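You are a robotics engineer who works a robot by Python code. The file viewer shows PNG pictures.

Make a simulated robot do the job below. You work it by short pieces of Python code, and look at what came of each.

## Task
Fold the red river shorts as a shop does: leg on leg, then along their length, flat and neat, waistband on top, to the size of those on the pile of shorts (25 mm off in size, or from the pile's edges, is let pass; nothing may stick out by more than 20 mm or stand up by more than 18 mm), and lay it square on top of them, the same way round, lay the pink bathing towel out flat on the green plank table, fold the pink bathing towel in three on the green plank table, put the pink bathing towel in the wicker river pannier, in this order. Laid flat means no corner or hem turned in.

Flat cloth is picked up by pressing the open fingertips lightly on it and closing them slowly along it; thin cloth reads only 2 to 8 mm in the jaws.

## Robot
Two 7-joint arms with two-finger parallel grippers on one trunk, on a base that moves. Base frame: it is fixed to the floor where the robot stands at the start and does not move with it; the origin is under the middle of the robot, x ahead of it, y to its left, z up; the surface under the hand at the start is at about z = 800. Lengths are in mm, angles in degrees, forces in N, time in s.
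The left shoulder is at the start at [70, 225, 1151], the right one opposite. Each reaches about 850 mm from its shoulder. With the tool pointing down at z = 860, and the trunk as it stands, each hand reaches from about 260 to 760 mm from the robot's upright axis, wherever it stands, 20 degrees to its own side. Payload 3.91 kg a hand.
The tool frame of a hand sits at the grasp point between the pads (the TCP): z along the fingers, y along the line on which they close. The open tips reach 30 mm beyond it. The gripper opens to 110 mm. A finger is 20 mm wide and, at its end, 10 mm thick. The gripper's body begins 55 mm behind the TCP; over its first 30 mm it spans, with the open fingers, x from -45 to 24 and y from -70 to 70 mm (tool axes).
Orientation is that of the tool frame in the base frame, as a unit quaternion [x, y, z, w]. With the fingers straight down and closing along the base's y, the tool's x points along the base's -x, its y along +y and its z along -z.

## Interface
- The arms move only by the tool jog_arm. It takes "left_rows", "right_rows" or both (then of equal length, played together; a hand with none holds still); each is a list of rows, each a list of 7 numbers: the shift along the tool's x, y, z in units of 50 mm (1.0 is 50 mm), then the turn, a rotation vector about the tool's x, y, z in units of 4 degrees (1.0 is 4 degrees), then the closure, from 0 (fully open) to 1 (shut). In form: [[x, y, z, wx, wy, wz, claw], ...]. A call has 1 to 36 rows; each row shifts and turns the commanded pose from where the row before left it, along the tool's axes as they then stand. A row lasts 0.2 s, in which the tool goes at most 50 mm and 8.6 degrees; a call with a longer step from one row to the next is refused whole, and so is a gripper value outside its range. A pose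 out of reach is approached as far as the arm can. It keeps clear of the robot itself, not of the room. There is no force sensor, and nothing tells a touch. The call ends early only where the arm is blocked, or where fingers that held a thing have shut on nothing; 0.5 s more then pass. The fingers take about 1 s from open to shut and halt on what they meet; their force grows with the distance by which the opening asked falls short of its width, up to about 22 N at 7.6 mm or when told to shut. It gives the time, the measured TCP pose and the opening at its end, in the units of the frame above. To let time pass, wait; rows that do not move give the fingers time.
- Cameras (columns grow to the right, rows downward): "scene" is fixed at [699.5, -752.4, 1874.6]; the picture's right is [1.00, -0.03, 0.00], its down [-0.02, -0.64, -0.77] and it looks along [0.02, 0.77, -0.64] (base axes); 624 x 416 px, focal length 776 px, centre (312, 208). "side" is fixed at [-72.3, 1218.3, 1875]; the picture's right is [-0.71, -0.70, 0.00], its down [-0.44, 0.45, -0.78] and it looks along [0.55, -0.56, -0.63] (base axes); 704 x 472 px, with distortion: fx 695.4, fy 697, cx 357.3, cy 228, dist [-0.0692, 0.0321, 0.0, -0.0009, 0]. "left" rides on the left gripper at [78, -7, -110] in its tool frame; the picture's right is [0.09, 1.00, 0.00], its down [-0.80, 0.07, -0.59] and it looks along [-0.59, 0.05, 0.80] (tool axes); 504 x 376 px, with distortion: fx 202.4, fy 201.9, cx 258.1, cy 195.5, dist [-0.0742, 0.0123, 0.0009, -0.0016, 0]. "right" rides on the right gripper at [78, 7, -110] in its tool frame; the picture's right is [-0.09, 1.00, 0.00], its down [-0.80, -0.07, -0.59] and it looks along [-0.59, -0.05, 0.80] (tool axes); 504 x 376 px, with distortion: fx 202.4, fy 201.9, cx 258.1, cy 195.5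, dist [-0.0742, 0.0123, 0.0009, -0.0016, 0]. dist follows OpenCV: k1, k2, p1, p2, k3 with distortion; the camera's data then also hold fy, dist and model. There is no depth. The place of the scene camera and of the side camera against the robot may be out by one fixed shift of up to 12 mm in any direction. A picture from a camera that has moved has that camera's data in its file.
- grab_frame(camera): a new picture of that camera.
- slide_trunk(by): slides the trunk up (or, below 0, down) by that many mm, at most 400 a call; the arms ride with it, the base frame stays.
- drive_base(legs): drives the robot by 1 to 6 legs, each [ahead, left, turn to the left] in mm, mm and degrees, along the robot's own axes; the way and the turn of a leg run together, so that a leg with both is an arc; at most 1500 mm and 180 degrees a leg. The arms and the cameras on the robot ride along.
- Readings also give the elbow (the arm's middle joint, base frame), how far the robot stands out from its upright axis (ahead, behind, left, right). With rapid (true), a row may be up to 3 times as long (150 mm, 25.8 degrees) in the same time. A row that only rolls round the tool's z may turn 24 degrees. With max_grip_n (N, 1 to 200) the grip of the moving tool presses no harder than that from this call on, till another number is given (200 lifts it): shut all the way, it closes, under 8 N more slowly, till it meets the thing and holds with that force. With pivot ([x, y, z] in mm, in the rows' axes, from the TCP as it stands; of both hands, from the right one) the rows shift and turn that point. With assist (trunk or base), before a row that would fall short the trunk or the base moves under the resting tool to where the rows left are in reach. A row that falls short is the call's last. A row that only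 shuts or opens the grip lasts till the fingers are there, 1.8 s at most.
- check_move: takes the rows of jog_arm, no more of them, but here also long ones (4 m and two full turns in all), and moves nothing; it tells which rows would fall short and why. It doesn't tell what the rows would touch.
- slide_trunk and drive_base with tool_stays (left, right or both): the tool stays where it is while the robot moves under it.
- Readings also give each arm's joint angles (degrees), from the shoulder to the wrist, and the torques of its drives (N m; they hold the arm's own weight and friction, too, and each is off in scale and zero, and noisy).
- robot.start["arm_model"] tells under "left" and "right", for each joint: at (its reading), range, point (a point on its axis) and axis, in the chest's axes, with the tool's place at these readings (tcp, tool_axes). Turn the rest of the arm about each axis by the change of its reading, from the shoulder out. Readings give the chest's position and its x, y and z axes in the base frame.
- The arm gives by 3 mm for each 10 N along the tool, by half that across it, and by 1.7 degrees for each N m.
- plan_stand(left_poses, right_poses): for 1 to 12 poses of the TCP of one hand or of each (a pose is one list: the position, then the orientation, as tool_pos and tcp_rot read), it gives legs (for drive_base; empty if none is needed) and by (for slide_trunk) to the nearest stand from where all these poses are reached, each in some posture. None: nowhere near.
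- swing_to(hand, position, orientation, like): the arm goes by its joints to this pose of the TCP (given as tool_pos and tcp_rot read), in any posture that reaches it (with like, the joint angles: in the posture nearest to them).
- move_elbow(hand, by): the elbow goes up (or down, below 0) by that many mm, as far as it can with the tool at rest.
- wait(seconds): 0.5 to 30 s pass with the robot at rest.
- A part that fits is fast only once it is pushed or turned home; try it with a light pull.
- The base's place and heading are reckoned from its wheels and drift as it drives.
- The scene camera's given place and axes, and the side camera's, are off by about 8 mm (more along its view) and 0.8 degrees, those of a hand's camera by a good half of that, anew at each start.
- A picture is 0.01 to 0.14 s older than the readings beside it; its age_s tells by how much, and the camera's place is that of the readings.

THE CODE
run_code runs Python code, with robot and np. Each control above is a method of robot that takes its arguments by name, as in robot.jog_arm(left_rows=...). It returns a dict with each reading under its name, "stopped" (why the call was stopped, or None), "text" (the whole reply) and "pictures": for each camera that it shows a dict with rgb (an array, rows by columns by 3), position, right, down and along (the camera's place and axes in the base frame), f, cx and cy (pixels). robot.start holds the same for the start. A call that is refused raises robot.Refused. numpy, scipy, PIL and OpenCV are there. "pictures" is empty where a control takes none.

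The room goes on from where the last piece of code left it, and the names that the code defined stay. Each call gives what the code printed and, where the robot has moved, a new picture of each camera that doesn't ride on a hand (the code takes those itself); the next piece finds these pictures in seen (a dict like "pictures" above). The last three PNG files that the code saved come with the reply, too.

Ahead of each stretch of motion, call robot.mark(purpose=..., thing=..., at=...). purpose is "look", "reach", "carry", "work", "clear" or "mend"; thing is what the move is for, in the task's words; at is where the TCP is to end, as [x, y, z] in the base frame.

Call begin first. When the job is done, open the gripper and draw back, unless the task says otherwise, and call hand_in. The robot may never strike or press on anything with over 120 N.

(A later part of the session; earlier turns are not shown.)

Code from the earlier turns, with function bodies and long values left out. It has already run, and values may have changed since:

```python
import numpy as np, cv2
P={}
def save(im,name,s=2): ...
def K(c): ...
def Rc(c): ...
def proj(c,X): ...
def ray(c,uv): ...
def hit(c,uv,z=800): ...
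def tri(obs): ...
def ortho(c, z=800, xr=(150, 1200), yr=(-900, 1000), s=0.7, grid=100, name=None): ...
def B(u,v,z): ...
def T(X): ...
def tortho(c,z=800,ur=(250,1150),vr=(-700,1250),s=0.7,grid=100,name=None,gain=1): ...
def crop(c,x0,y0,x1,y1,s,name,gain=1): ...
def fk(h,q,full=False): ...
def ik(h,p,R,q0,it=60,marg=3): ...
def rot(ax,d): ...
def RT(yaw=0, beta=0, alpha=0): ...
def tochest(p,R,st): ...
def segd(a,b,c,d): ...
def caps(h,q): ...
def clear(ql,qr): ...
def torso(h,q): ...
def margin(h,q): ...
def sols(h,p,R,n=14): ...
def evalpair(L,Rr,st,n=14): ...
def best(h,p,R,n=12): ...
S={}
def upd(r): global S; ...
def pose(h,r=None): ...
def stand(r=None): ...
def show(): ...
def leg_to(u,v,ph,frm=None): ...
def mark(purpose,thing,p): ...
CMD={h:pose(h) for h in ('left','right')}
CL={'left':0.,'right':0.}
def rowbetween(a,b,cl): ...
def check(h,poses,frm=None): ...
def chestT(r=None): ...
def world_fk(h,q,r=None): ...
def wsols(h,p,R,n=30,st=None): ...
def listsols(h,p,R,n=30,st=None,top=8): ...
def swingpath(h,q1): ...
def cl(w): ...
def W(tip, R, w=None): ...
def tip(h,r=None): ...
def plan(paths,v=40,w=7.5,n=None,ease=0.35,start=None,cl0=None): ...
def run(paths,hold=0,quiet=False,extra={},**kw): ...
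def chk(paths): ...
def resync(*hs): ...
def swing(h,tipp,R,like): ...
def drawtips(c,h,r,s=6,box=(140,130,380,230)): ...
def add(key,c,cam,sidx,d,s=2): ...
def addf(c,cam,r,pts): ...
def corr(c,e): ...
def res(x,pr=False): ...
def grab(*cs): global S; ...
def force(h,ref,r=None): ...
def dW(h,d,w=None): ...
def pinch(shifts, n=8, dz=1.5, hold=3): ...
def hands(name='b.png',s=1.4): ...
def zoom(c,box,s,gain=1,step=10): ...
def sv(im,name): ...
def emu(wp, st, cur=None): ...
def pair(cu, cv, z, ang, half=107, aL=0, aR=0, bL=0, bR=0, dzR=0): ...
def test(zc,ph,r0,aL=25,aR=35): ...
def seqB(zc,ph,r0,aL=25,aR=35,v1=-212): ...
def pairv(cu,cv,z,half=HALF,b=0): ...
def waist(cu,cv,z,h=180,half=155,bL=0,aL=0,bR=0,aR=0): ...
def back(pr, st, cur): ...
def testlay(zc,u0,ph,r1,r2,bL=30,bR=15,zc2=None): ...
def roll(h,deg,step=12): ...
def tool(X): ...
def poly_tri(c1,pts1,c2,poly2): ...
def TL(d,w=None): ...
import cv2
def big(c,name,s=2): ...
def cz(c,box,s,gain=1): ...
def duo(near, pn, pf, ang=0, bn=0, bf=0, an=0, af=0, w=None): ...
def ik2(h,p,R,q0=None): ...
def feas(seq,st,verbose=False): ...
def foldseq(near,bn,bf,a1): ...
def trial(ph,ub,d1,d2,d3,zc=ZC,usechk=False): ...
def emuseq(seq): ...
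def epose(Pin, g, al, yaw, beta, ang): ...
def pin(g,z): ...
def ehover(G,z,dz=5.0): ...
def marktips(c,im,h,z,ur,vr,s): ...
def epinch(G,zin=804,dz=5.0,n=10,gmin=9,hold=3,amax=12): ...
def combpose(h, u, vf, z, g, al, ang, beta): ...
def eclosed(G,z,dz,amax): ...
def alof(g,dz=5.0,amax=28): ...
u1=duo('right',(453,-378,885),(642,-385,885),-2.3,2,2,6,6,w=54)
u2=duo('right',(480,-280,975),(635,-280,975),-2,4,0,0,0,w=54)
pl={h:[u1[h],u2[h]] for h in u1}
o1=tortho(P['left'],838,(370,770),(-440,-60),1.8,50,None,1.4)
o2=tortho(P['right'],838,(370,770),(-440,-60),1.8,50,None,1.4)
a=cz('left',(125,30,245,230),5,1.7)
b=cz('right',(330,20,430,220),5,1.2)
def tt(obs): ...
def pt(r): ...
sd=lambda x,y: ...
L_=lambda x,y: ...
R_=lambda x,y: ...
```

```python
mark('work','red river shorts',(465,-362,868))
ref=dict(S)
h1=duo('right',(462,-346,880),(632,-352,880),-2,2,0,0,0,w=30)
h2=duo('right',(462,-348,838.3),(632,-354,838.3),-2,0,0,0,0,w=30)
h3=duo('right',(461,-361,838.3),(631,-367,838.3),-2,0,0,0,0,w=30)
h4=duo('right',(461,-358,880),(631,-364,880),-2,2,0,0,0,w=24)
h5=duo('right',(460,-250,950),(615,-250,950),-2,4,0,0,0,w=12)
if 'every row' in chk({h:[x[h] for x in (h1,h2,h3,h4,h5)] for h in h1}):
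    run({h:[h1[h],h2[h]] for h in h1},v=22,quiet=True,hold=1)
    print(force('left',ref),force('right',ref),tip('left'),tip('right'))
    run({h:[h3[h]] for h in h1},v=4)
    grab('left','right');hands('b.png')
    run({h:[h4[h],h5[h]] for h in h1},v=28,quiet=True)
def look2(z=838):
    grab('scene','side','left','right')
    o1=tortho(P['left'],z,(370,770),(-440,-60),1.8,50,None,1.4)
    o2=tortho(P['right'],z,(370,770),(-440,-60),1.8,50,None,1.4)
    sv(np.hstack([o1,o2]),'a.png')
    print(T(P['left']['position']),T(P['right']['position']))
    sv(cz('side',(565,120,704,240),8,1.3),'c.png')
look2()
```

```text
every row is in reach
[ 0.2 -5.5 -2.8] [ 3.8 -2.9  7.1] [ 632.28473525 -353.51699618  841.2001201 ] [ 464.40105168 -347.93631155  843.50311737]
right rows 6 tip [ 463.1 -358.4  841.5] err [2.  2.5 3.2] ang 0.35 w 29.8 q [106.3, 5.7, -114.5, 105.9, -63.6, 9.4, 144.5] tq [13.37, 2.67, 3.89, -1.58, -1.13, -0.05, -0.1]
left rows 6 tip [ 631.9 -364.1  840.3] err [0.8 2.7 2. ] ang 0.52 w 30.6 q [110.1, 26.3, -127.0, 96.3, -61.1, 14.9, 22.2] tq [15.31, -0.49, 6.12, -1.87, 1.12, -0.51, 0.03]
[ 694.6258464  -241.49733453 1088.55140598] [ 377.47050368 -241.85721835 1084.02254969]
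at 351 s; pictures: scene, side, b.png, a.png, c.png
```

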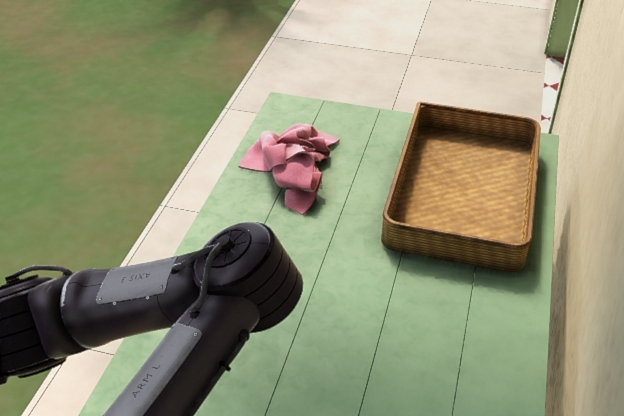

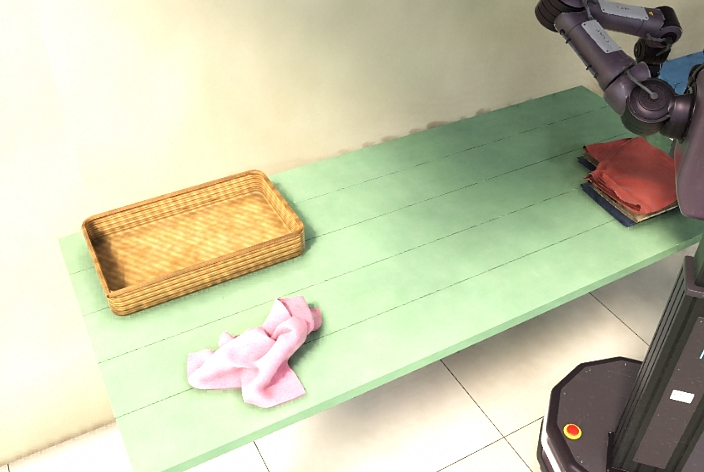

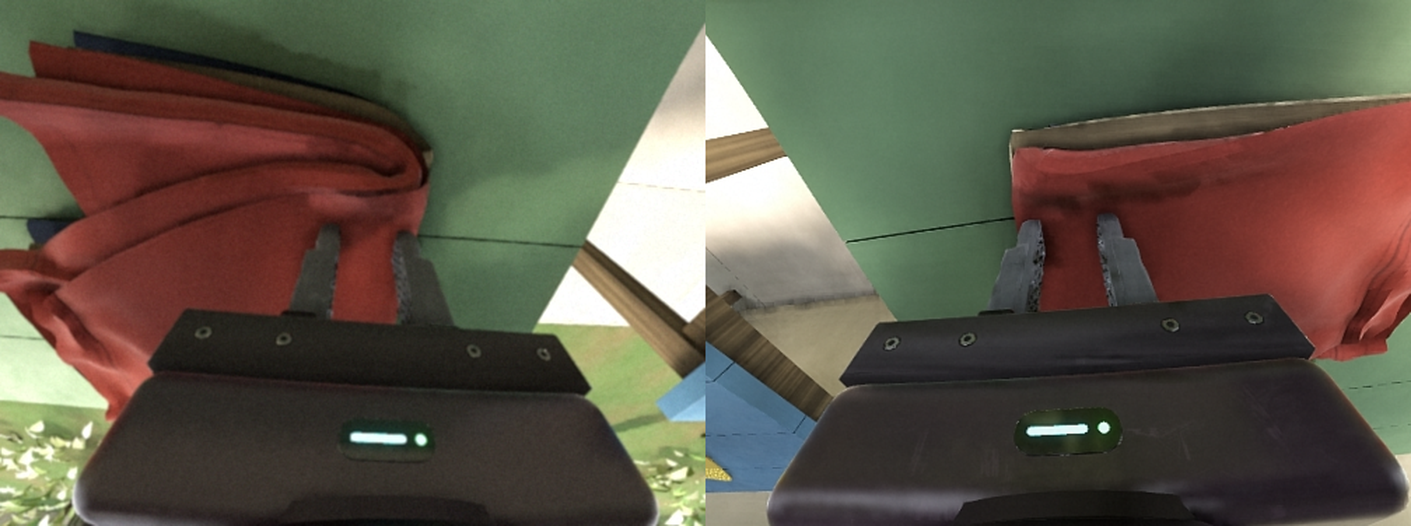

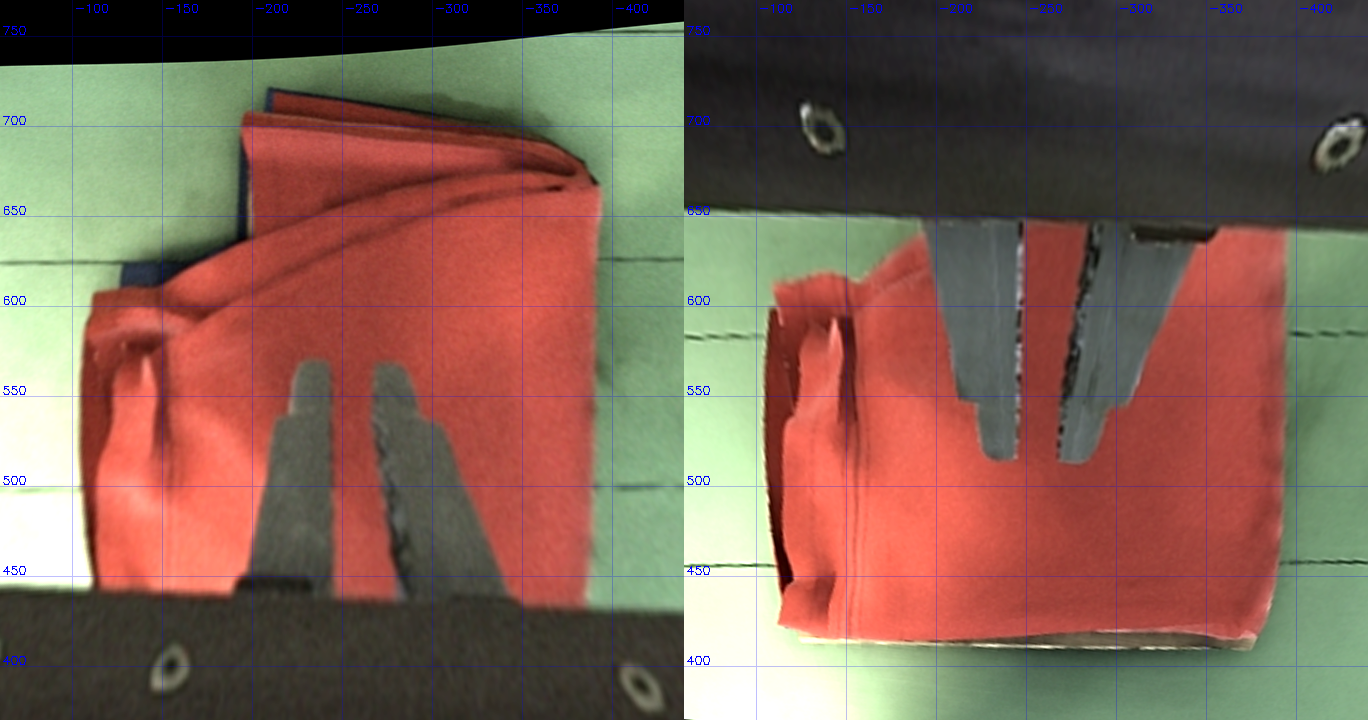

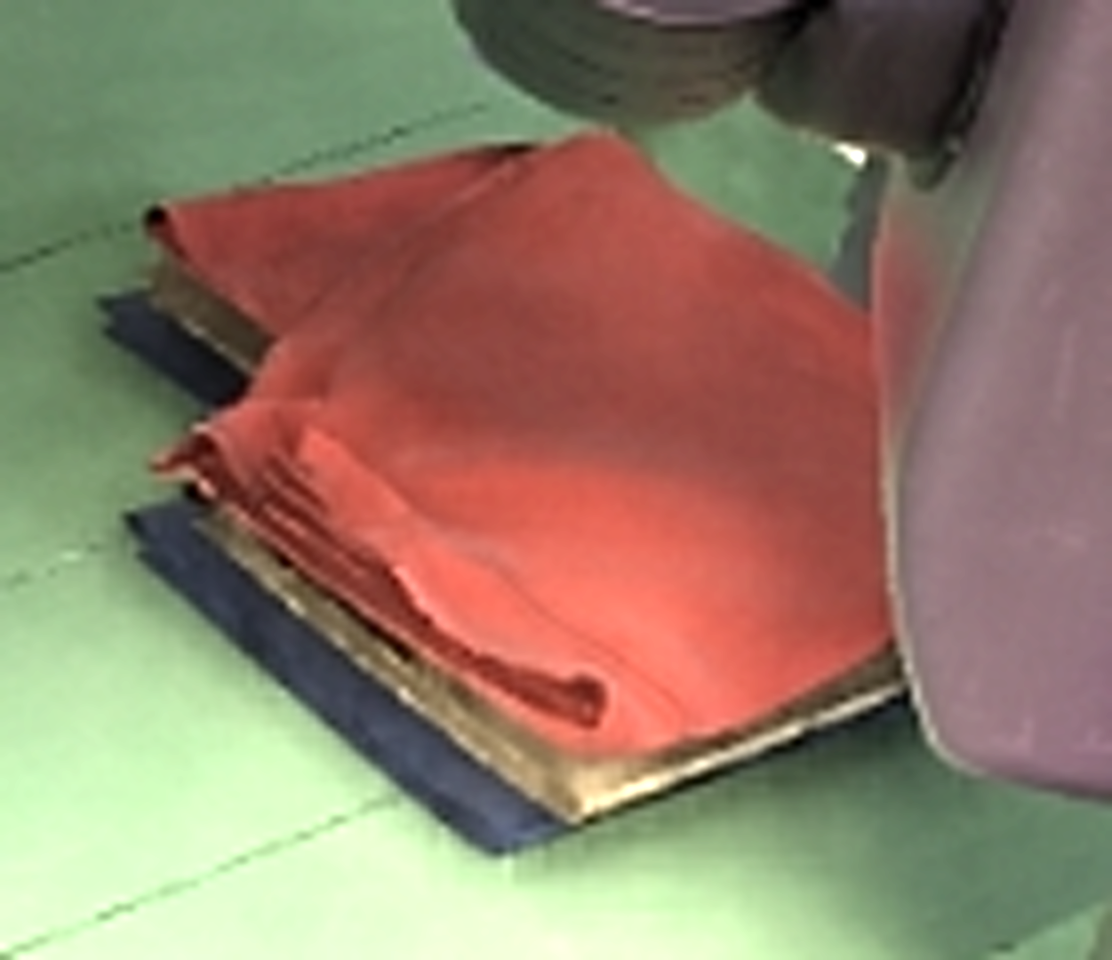

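```python
def spread(G,n=8,hold=2):
    # the trailing finger stays, the other strokes away as the jaws open; G[h]: function gap -> waypoint, g0, g1
    rows={}
    for h,(fn,g0,g1) in G.items():
        a=CMD[h];rr=[]
        for k in range(1,n+hold+1):
            b=fn(g0+(g1-g0)*np.clip((k-1)/n,0,1));rr.append(rowbetween(a,b,cl(g0+(g1-g0)*min(1,k/n))));a=b
        rows[h+'_rows']=rr;CMD[h]=(a[0],a[1]);CL[h]=cl(g1)
    r=upd(robot.jog_arm(**rows))
    if r.get('stopped'): print(r['text'])
    for h in G: print(h,'tip',np.round(tip(h),1),'err',np.round(pose(h)[0]-CMD[h][0],1),'w',S[h+'_width'])
fr=lambda g,z=832.6:combpose('right',429,-180,z,g,1.3,-1,0)
fl=lambda g,z=832.6:combpose('left',584,-180,z,g,1.3,-1,0)
mark('work','red river shorts',(429,-146,864))
pl={'right':[fr(14,875),fr(14)],'left':[fl(14,875),fl(14)]}
t=chk({'right':pl['right']+[fr(66)],'left':pl['left']+[fl(66)]})
if 'every row' in t:
    ref=dict(S)
    run(pl,v=20,hold=1)
    spread({'right':(fr,14,62),'left':(fl,14,62)},n=8,hold=3)
    grab('left','right');hands('b.png')
    h5=duo('right',(450,-190,945),(615,-195,945),-2,4,0,0,0,w=50)
    run({'right':[fr(62,880),h5['right']],'left':[fl(62,880),h5['left']]},v=25,quiet=True)
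look2()
```

```text
right hand would fall short: row 1, 2, 3 (row 1: the arm would meet the robot's body; short by 21.0 mm and 1.0 degrees; the last pose is in reach with the trunk moved by 100.0 mm; with assist the robot looks for a place from which the rows are in reach)
[ 694.6258464  -241.49733453 1088.55140598] [ 377.47050368 -241.85721835 1084.02254969]
at 351 s; pictures: scene, side, a.png, c.png
```

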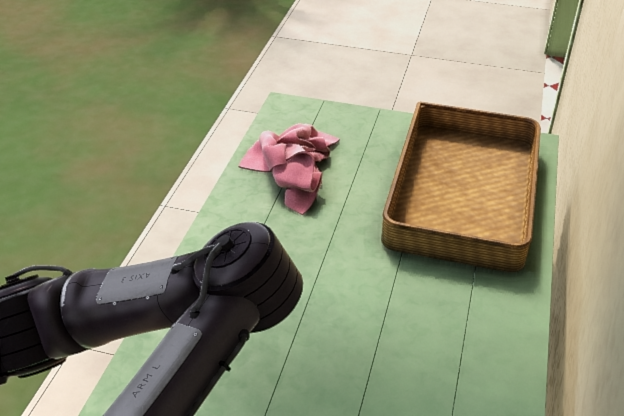

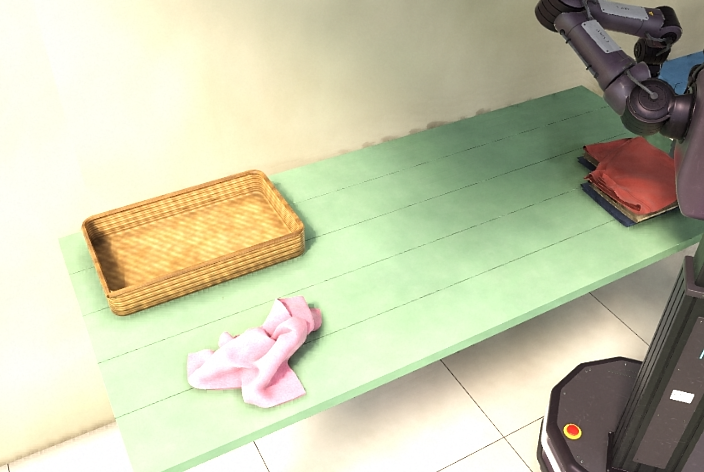

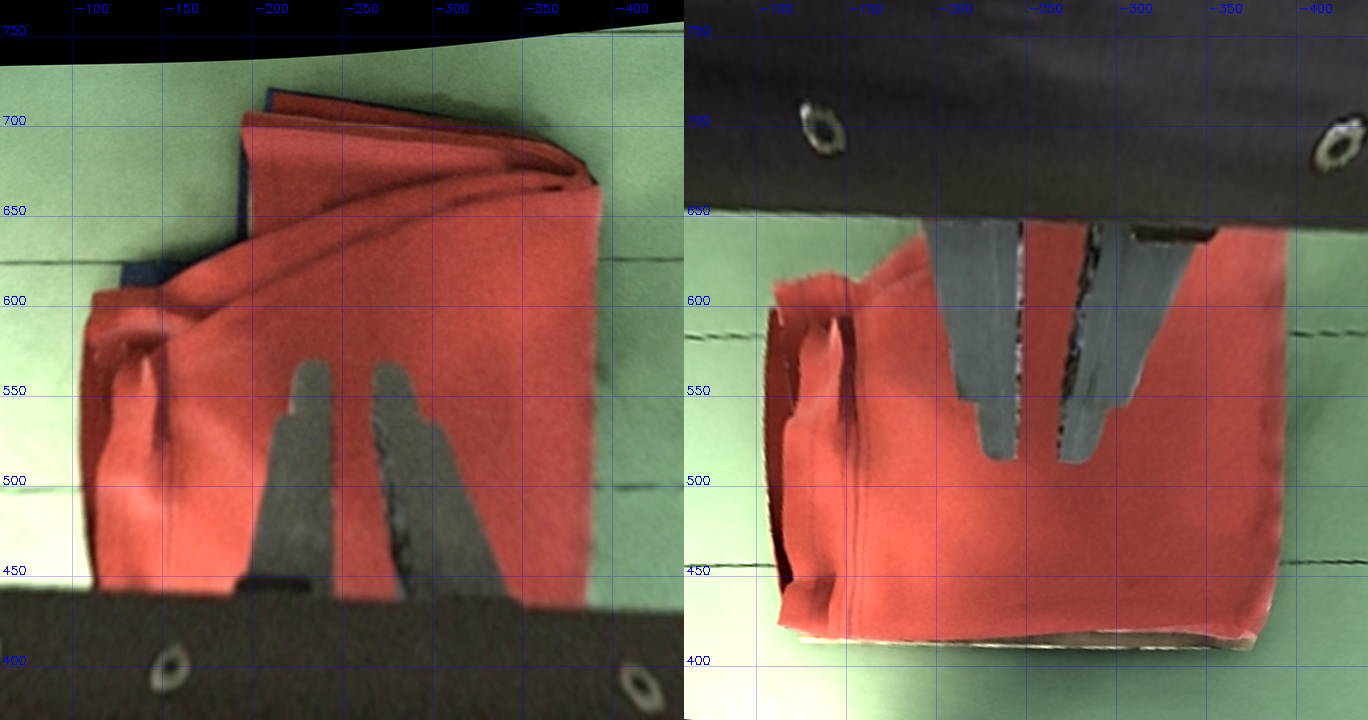

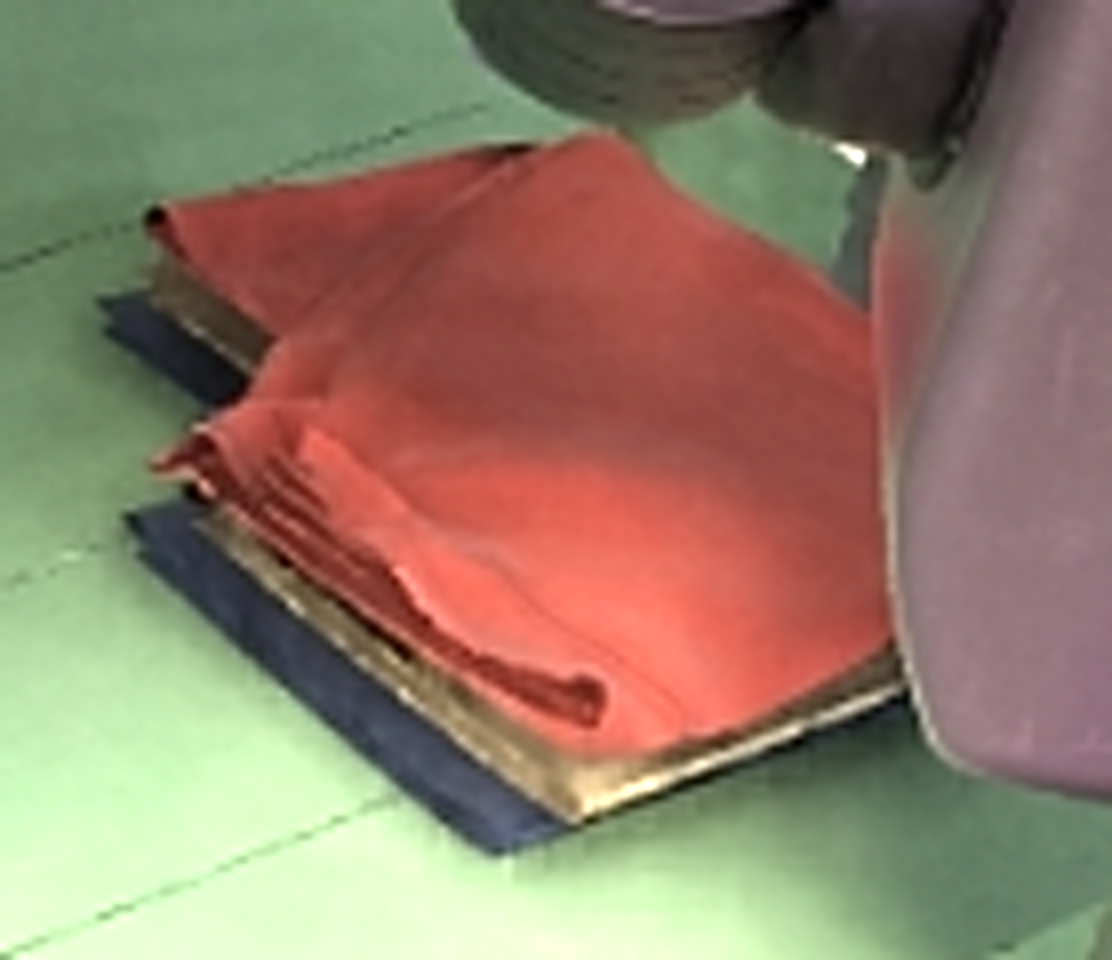

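```python
V2={h:P[h] for h in ('left','right','side')}
s=stand()
r=upd(robot.drive_base(legs=[leg_to(s[0]-12,s[1]+105,s[2])]));resync()
print(stand(),tip('left'),tip('right'))
look2()
t=chk({'right':pl['right']+[fr(66)],'left':pl['left']+[fl(66)]})
```

```text
[ 170.41818982   -3.09363529  -46.         1181.2       ] [ 603.91089131 -143.54053289  949.7001199 ] [ 448.2967856  -143.97977453  949.97088226]
[ 682.64447375 -135.70206979 1088.35219172] [ 365.42058476 -136.49648481 1083.92274992]
every row is in reach
at 352 s; pictures: scene, side, a.png, c.png
```

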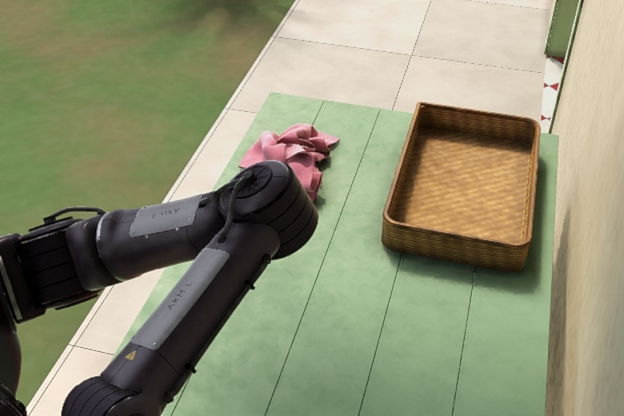

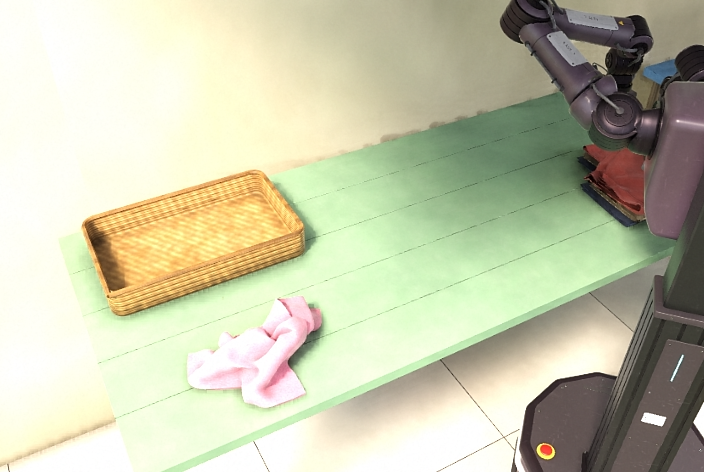

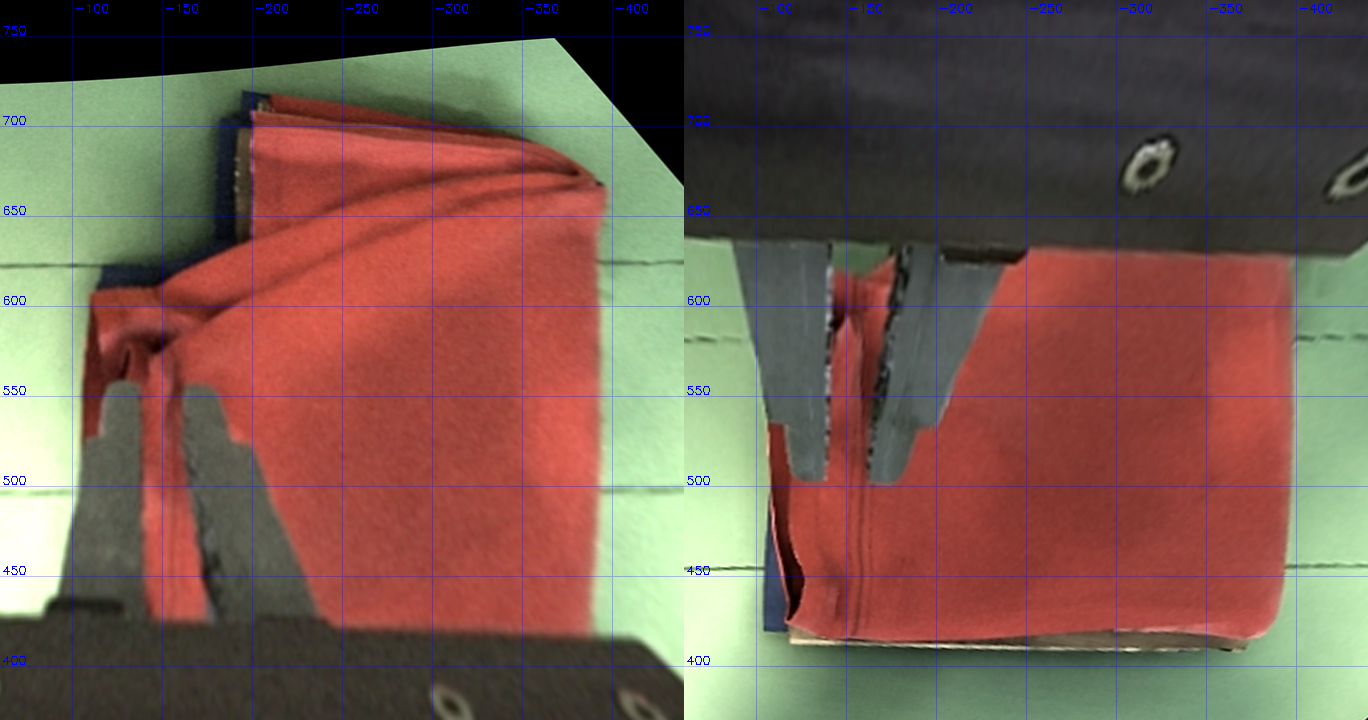

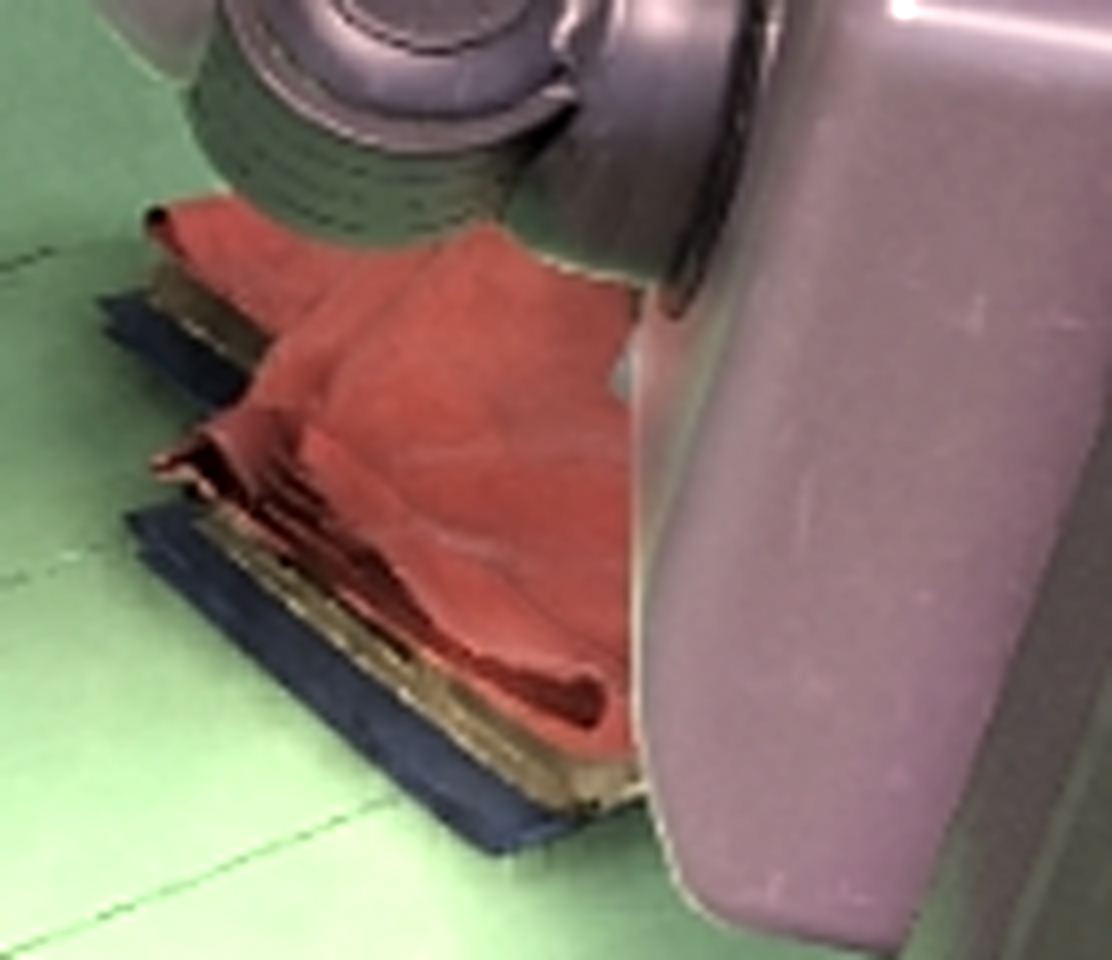

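```python
V3={h:P[h] for h in ('left','right','side')}
fr=lambda g,z=832.6:combpose('right',430,-182,z,g,1.3,-1,0)
fl=lambda g,z=832.6:combpose('left',583,-182,z,g,1.3,-1,0)
mark('work','red river shorts',(430,-150,864))
pl={'right':[fr(14,875),fr(14)],'left':[fl(14,875),fl(14)]}
ref=dict(S)
run(pl,v=20,hold=1)
spread({'right':(fr,14,60),'left':(fl,14,60)},n=8,hold=3)
grab('left','right');hands('b.png')
h5=duo('right',(452,-215,945),(625,-222,945),-2,4,0,0,0,w=44)
run({'right':[fr(60,880),h5['right']],'left':[fl(60,880),h5['left']]},v=25,quiet=True)
look2()
```

```text
right rows 10 tip [ 430.3 -174.6  837.1] err [0.1 0.5 4.1] ang 0.43 w 13.3 q [105.1, -2.3, -111.4, 110.7, -63.1, 6.7, 156.8] tq [10.76, 2.52, 4.01, -0.86, -0.03, 0.19, -0.07]
left rows 10 tip [ 582.9 -176.   837.8] err [-0.4 -0.7  4.8] ang 0.78 w 12.2 q [112.3, 39.0, -127.1, 116.6, -63.2, 5.6, 28.0] tq [10.42, -1.12, 3.82, 0.25, 0.3, 0.09, -0.03]
right tip [ 430.8 -154.8  836.8] err [ 0.2 -2.3  3.3] w 60.5
left tip [ 583.2 -154.5  837.9] err [-0.3 -2.1  4.4] w 60.0
[ 703.63155129 -215.30929567 1084.15756299] [ 369.14513174 -207.00214775 1079.71309502]
at 360 s; pictures: scene, side, b.png, a.png, c.png
```

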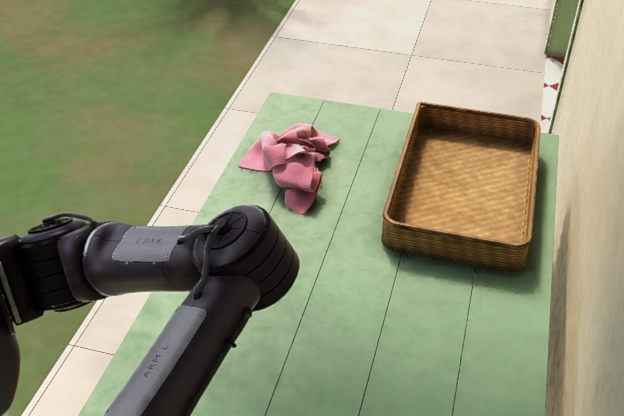

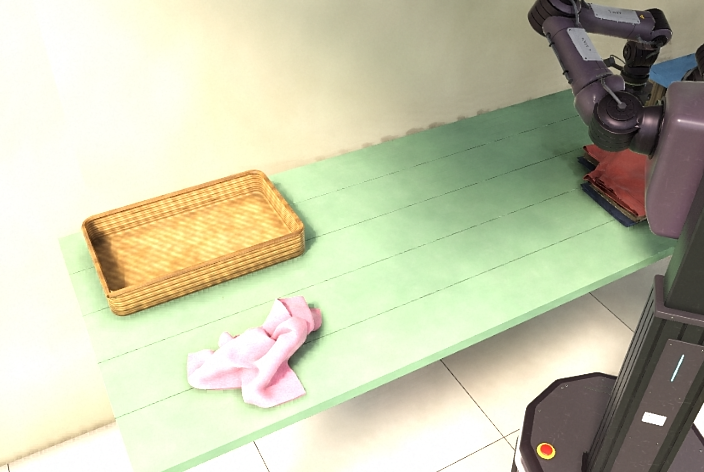

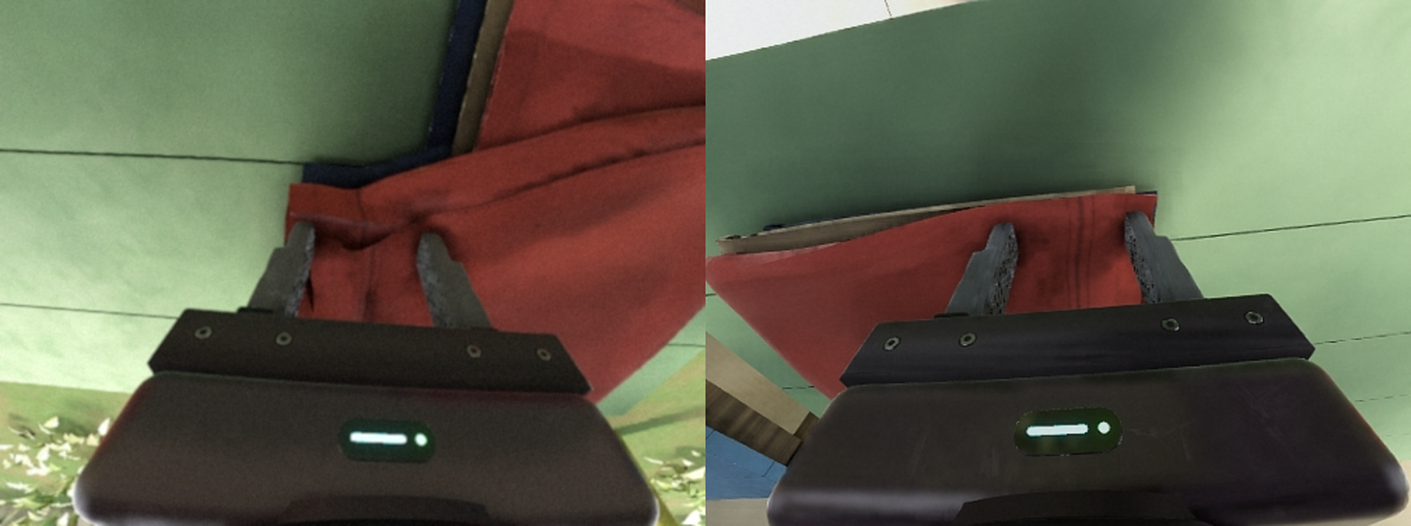

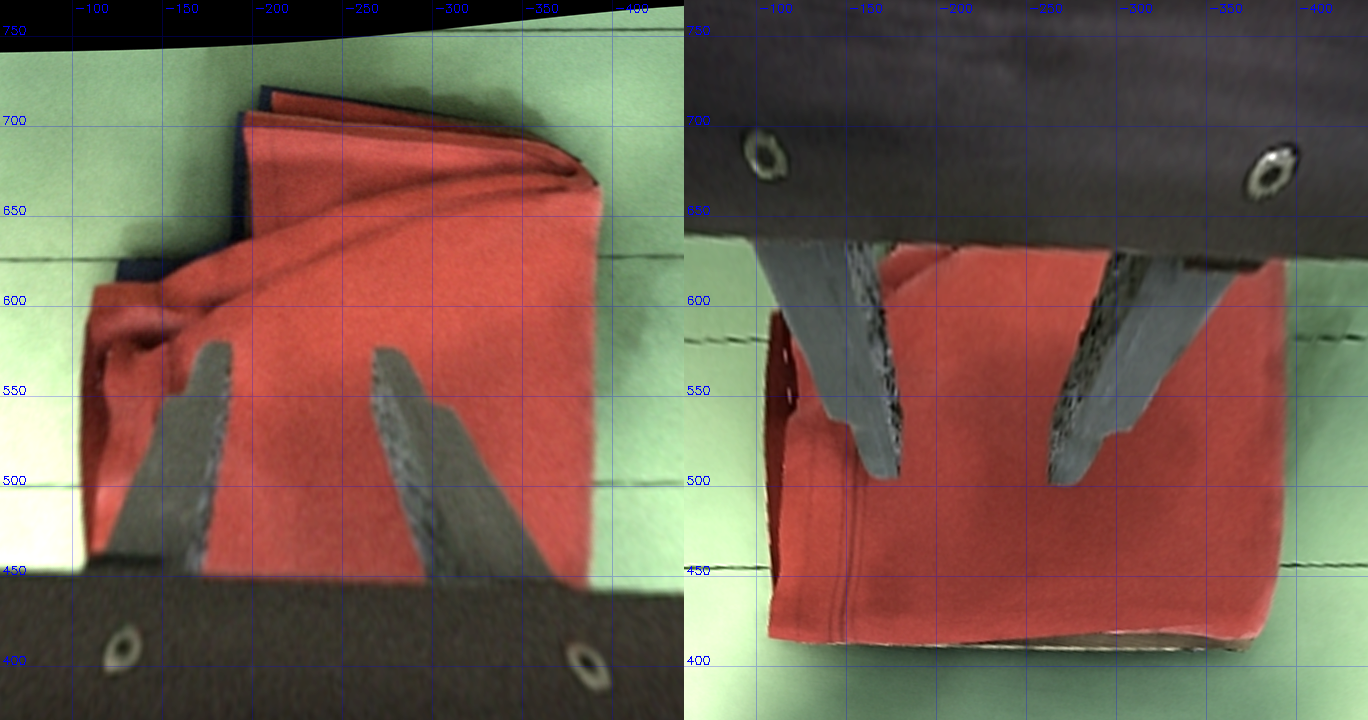

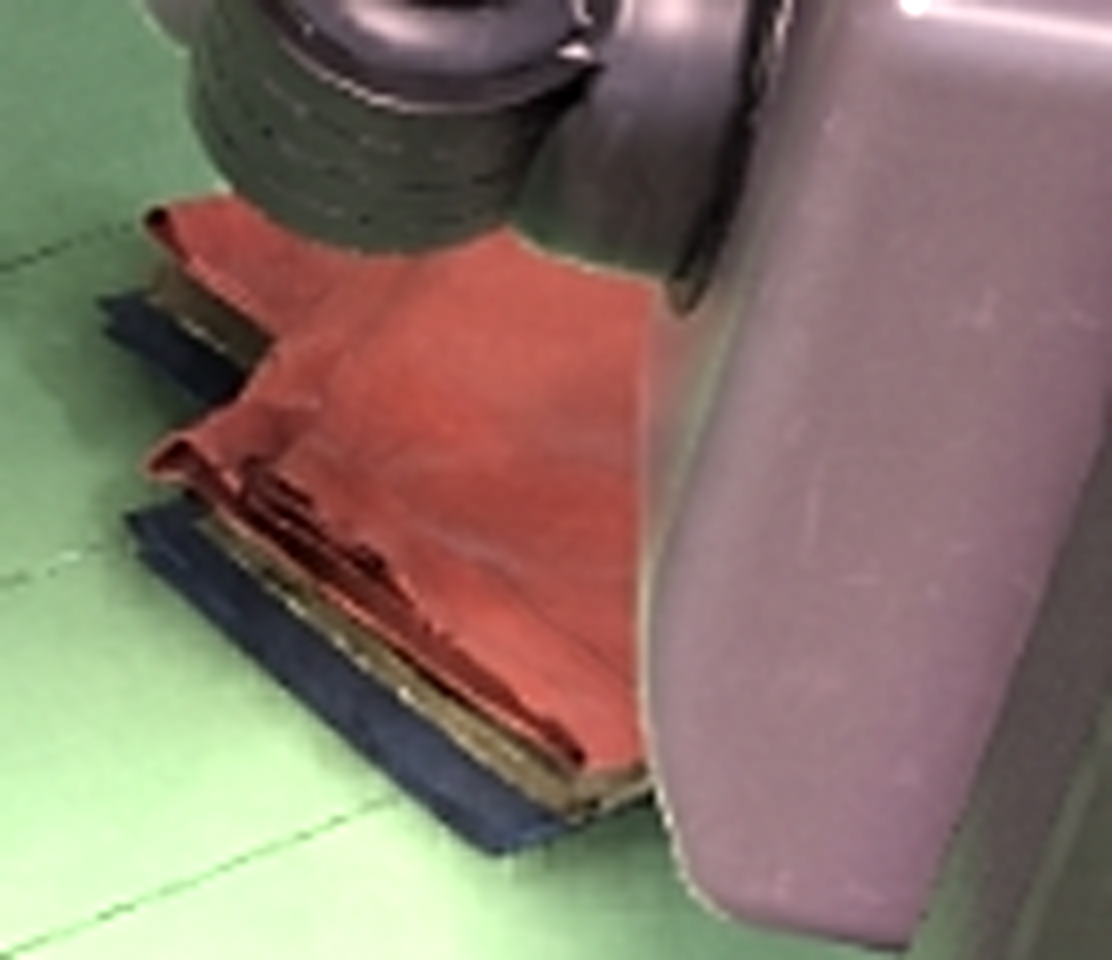

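```python
RL=lambda a=-1,b=0:rot('z',a)@RT(180,b,0); RR=lambda a=-1,b=0:rot('z',a)@RT(0,b,0)
pa={'left':[W((599,-136,875),RL(),16),W((599,-131,833.5),RL(),16)]}
pb={'left':[W((603,-134,872),RL(),20),W((672,-236,868),RL(-7),36),W((679,-238,834),RL(-7),36)]}
pc={'left':[W((698,-240,833),RL(-7),36)]}
pd={'left':[W((696,-245,872),RL(-7),36),W((662,-355,872),RL(-3),24),W((660,-361,837.5),RL(-3),24)],
    'right':[W((440,-290,905),RR(),36),W((430,-345,875),RR(),36),W((430,-348,838.5),RR(),36)]}
t=chk({'left':pa['left']+pb['left']+pc['left']})
t2=chk({'left':pc['left']+pd['left'],'right':[CMD['right']]+pd['right']})
if 'every row' in t and 'every row' in t2:
    mark('work','red river shorts',(599,-131,864))
    run(pa,v=22,hold=2)
    mark('work','red river shorts',(698,-240,863))
    run(pb,v=24)
    run(pc,v=6,hold=2)
    grab('left');im1=P['left']['rgb']
    mark('work','red river shorts',(660,-361,868))
    run(pd,v=24,hold=2)
    grab('left','right')
    sv(np.hstack([im1,P['left']['rgb'],P['right']['rgb']]),'b.png')
    mark('clear','red river shorts',(635,-270,1000))
    h5=duo('right',(465,-265,970),(630,-268,970),-2,4,0,0,0,w=70)
    run({'right':[W((431,-345,885),RR(),40),h5['right']],'left':[W((659,-357,885),RL(-3),30),h5['left']]},v=28,quiet=True)
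look2()
```

```text
every row is in reach
every row is in reach
left rows 12 tip [ 598.4 -132.4  836.7] err [-0.5 -1.2  3.2] ang 0.26 w 14.9 q [112.7, 50.6, -127.6, 122.1, -65.7, 1.8, 22.4] tq [10.8, -1.41, 4.68, 0.74, 0.07, -0.02, 0.07]
left rows 11 tip [ 677.4 -238.9  837.2] err [-1.6 -0.9  3.2] ang 0.17 w 34.9 q [107.1, 33.5, -125.0, 91.1, -64.2, 13.5, 5.5] tq [14.71, -1.41, 5.2, -1.55, 0.46, -0.1, -0.03]
left rows 8 tip [ 694.9 -242.6  837. ] err [-2.9 -2.6  4. ] ang 0.49 w 34.7 q [106.6, 33.0, -125.6, 86.9, -64.0, 15.4, 2.2] tq [15.72, 0.26, 3.84, -2.85, -0.05, -1.34, 0.0]
left rows 14 tip [ 658.4 -362.8  840.7] err [-1.5 -1.8  3.2] ang 0.31 w 23.0 q [100.7, 9.5, -122.8, 61.6, -66.8, 23.7, 6.9] tq [18.05, 0.08, 4.22, -2.43, -0.03, -0.18, -0.05]
right rows 14 tip [ 430.6 -348.8  843.3] err [ 0.3 -0.7  4.8] ang 0.83 w 34.1 q [108.7, 18.3, -119.9, 106.1, -62.2, 9.7, 130.7] tq [12.27, 1.34, 4.05, -1.08, -0.02, 0.12, -0.05]
[ 708.23026645 -260.95977614 1109.44641047] [ 382.07975212 -257.29540459 1104.51711977]
at 372 s; pictures: scene, side, b.png, a.png, c.png
```

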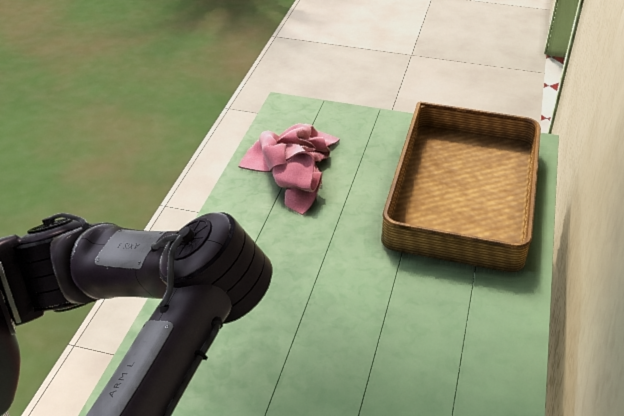

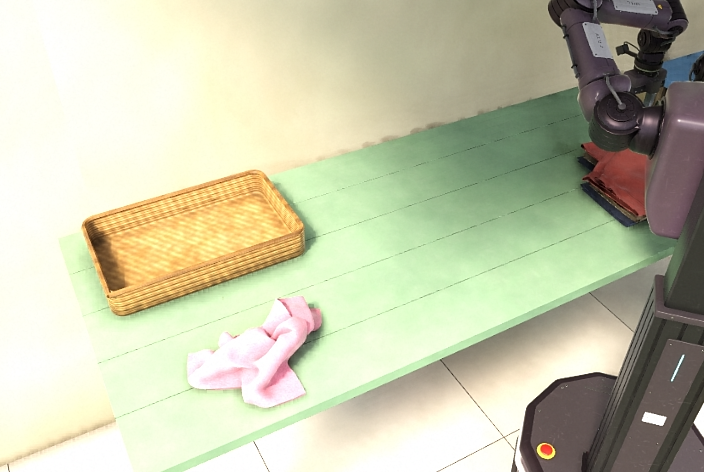

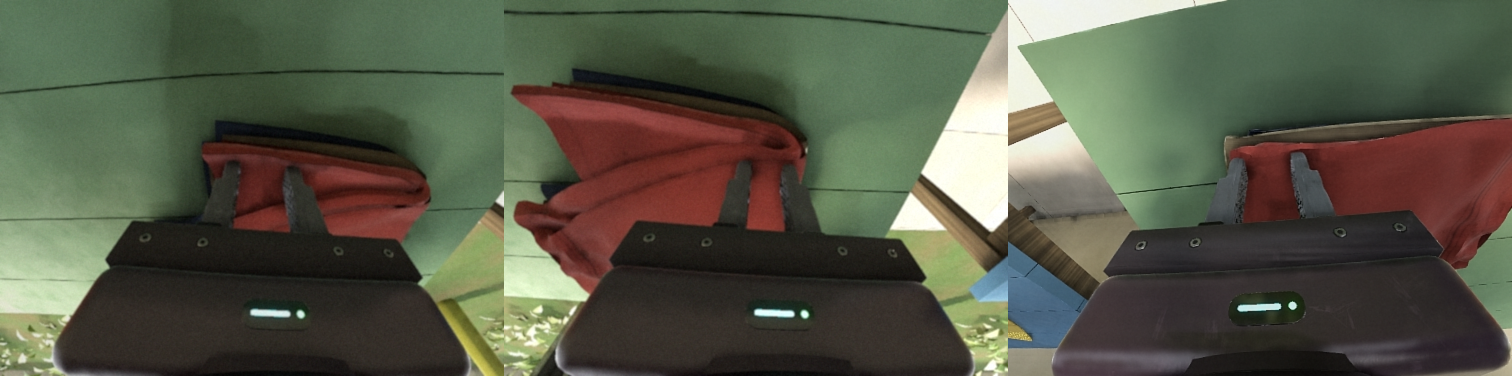

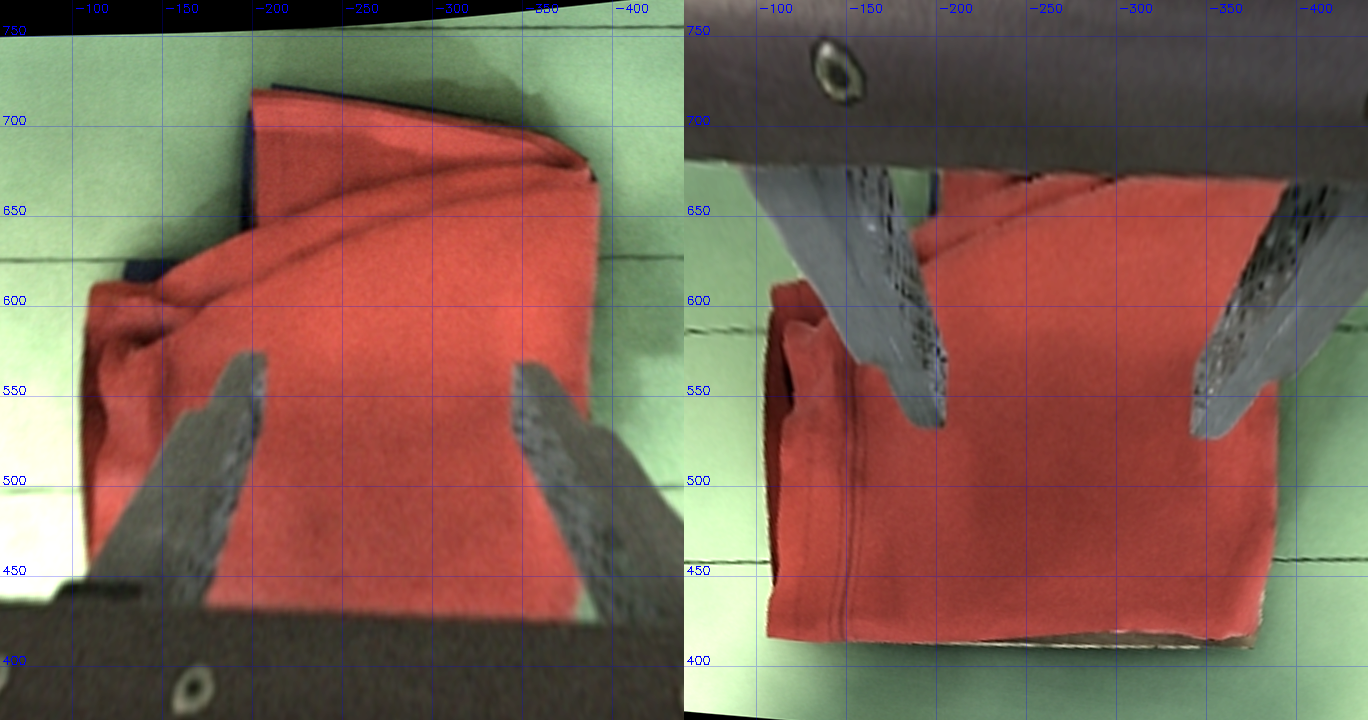

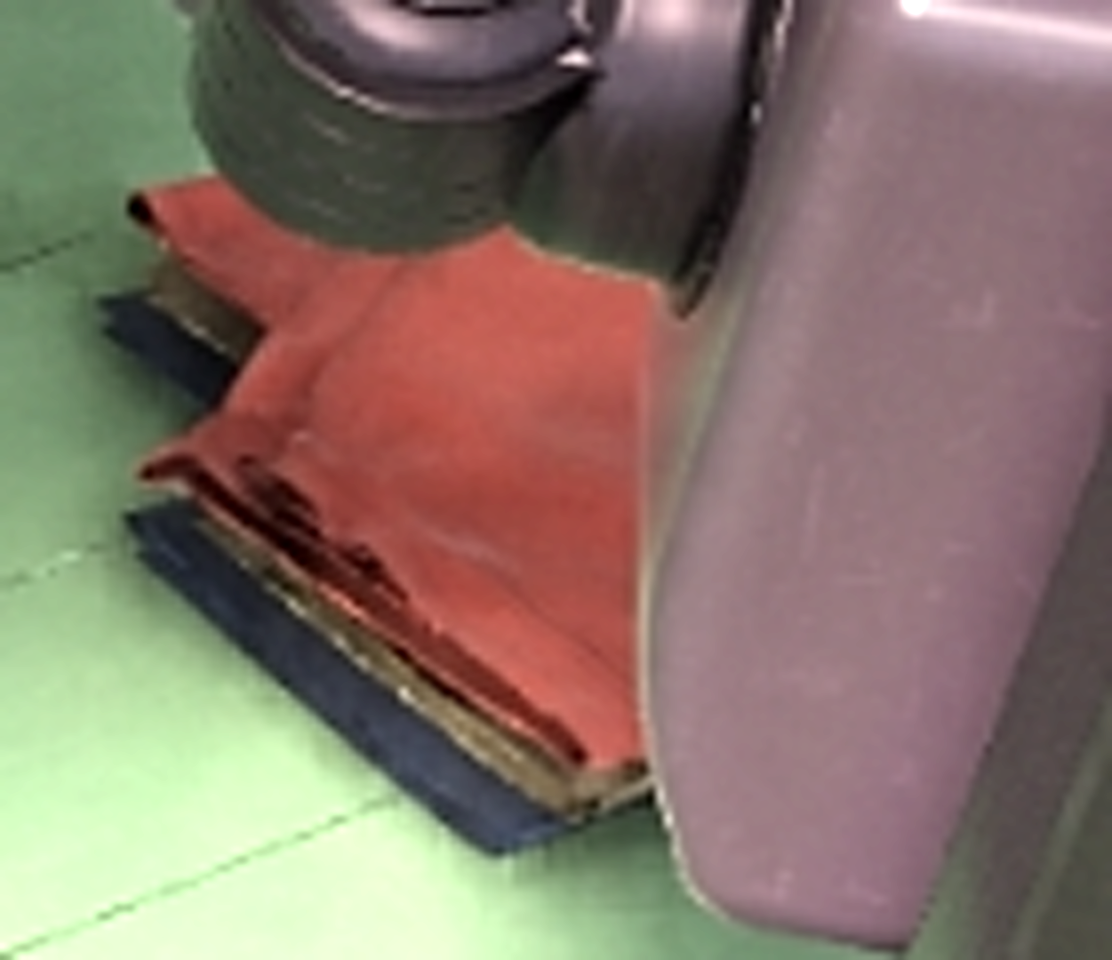

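```python
cs=V2['side']
def hitv(c,uv,v):
    o=T(c['position']);d=T(c['position']+ray(c,uv))-o
    return np.round(o+d*(v-o[1])/d[1],1)
def pj(c,p): return proj(c,B(*p))
for nm,p,uv in [('navy hem',(722,-203,806),sd(97,303)),('navy waist',(613,-112,809),sd(125,517)),('beige near',(412,-118,829),sd(578,800))]:
    print(nm,np.round(pj(cs,p),1),np.round(uv,1),np.round(np.array(uv)-pj(cs,p),1))
im=cz('side',(565,120,704,240),8,1.3) if False else np.clip(cv2.resize(cs['rgb'][120:240,565:704],None,fx=8,fy=8,interpolation=cv2.INTER_CUBIC)*1.3,0,255).astype(np.uint8)
off=np.mean([np.array(uv)-pj(cs,p) for p,uv in [((722,-203,806),sd(97,303)),((613,-112,809),sd(125,517))]],0)
for z,col in ((831,(0,0,255)),(842,(255,255,0)),(860,(255,255,255))):
    pts=np.array([(pj(cs,(u,-381,z))+off-[565,120]+0.44)*8 for u in range(420,681,20)]).astype(np.int32)
    cv2.polylines(im,[pts],False,col,1)
sv(im,'a.png')
print([hitv(cs,np.array(sd(*q))-off,-381) for q in [(600,130),(640,160),(680,200),(730,225),(775,250),(820,278),(865,305)]])
```

```text
navy hem [573.4 156.5] [576.7 157.4] [3.2 1. ]
navy waist [576.7 184.2] [580.2 184.2] [ 3.5 -0. ]
beige near [636.4 218.6] [636.8 219.6] [0.4 1. ]
[array([ 667.2, -381. ,  854.3]), array([ 647.7, -381. ,  852.6]), array([ 627.2, -381. ,  847.3]), array([ 604.9, -381. ,  849.5]), array([ 584.8, -381. ,  850.6]), array([ 564.6, -381. ,  850.7]), array([ 544.9, -381. ,  851.1])]
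at 372 s; pictures: a.png
```

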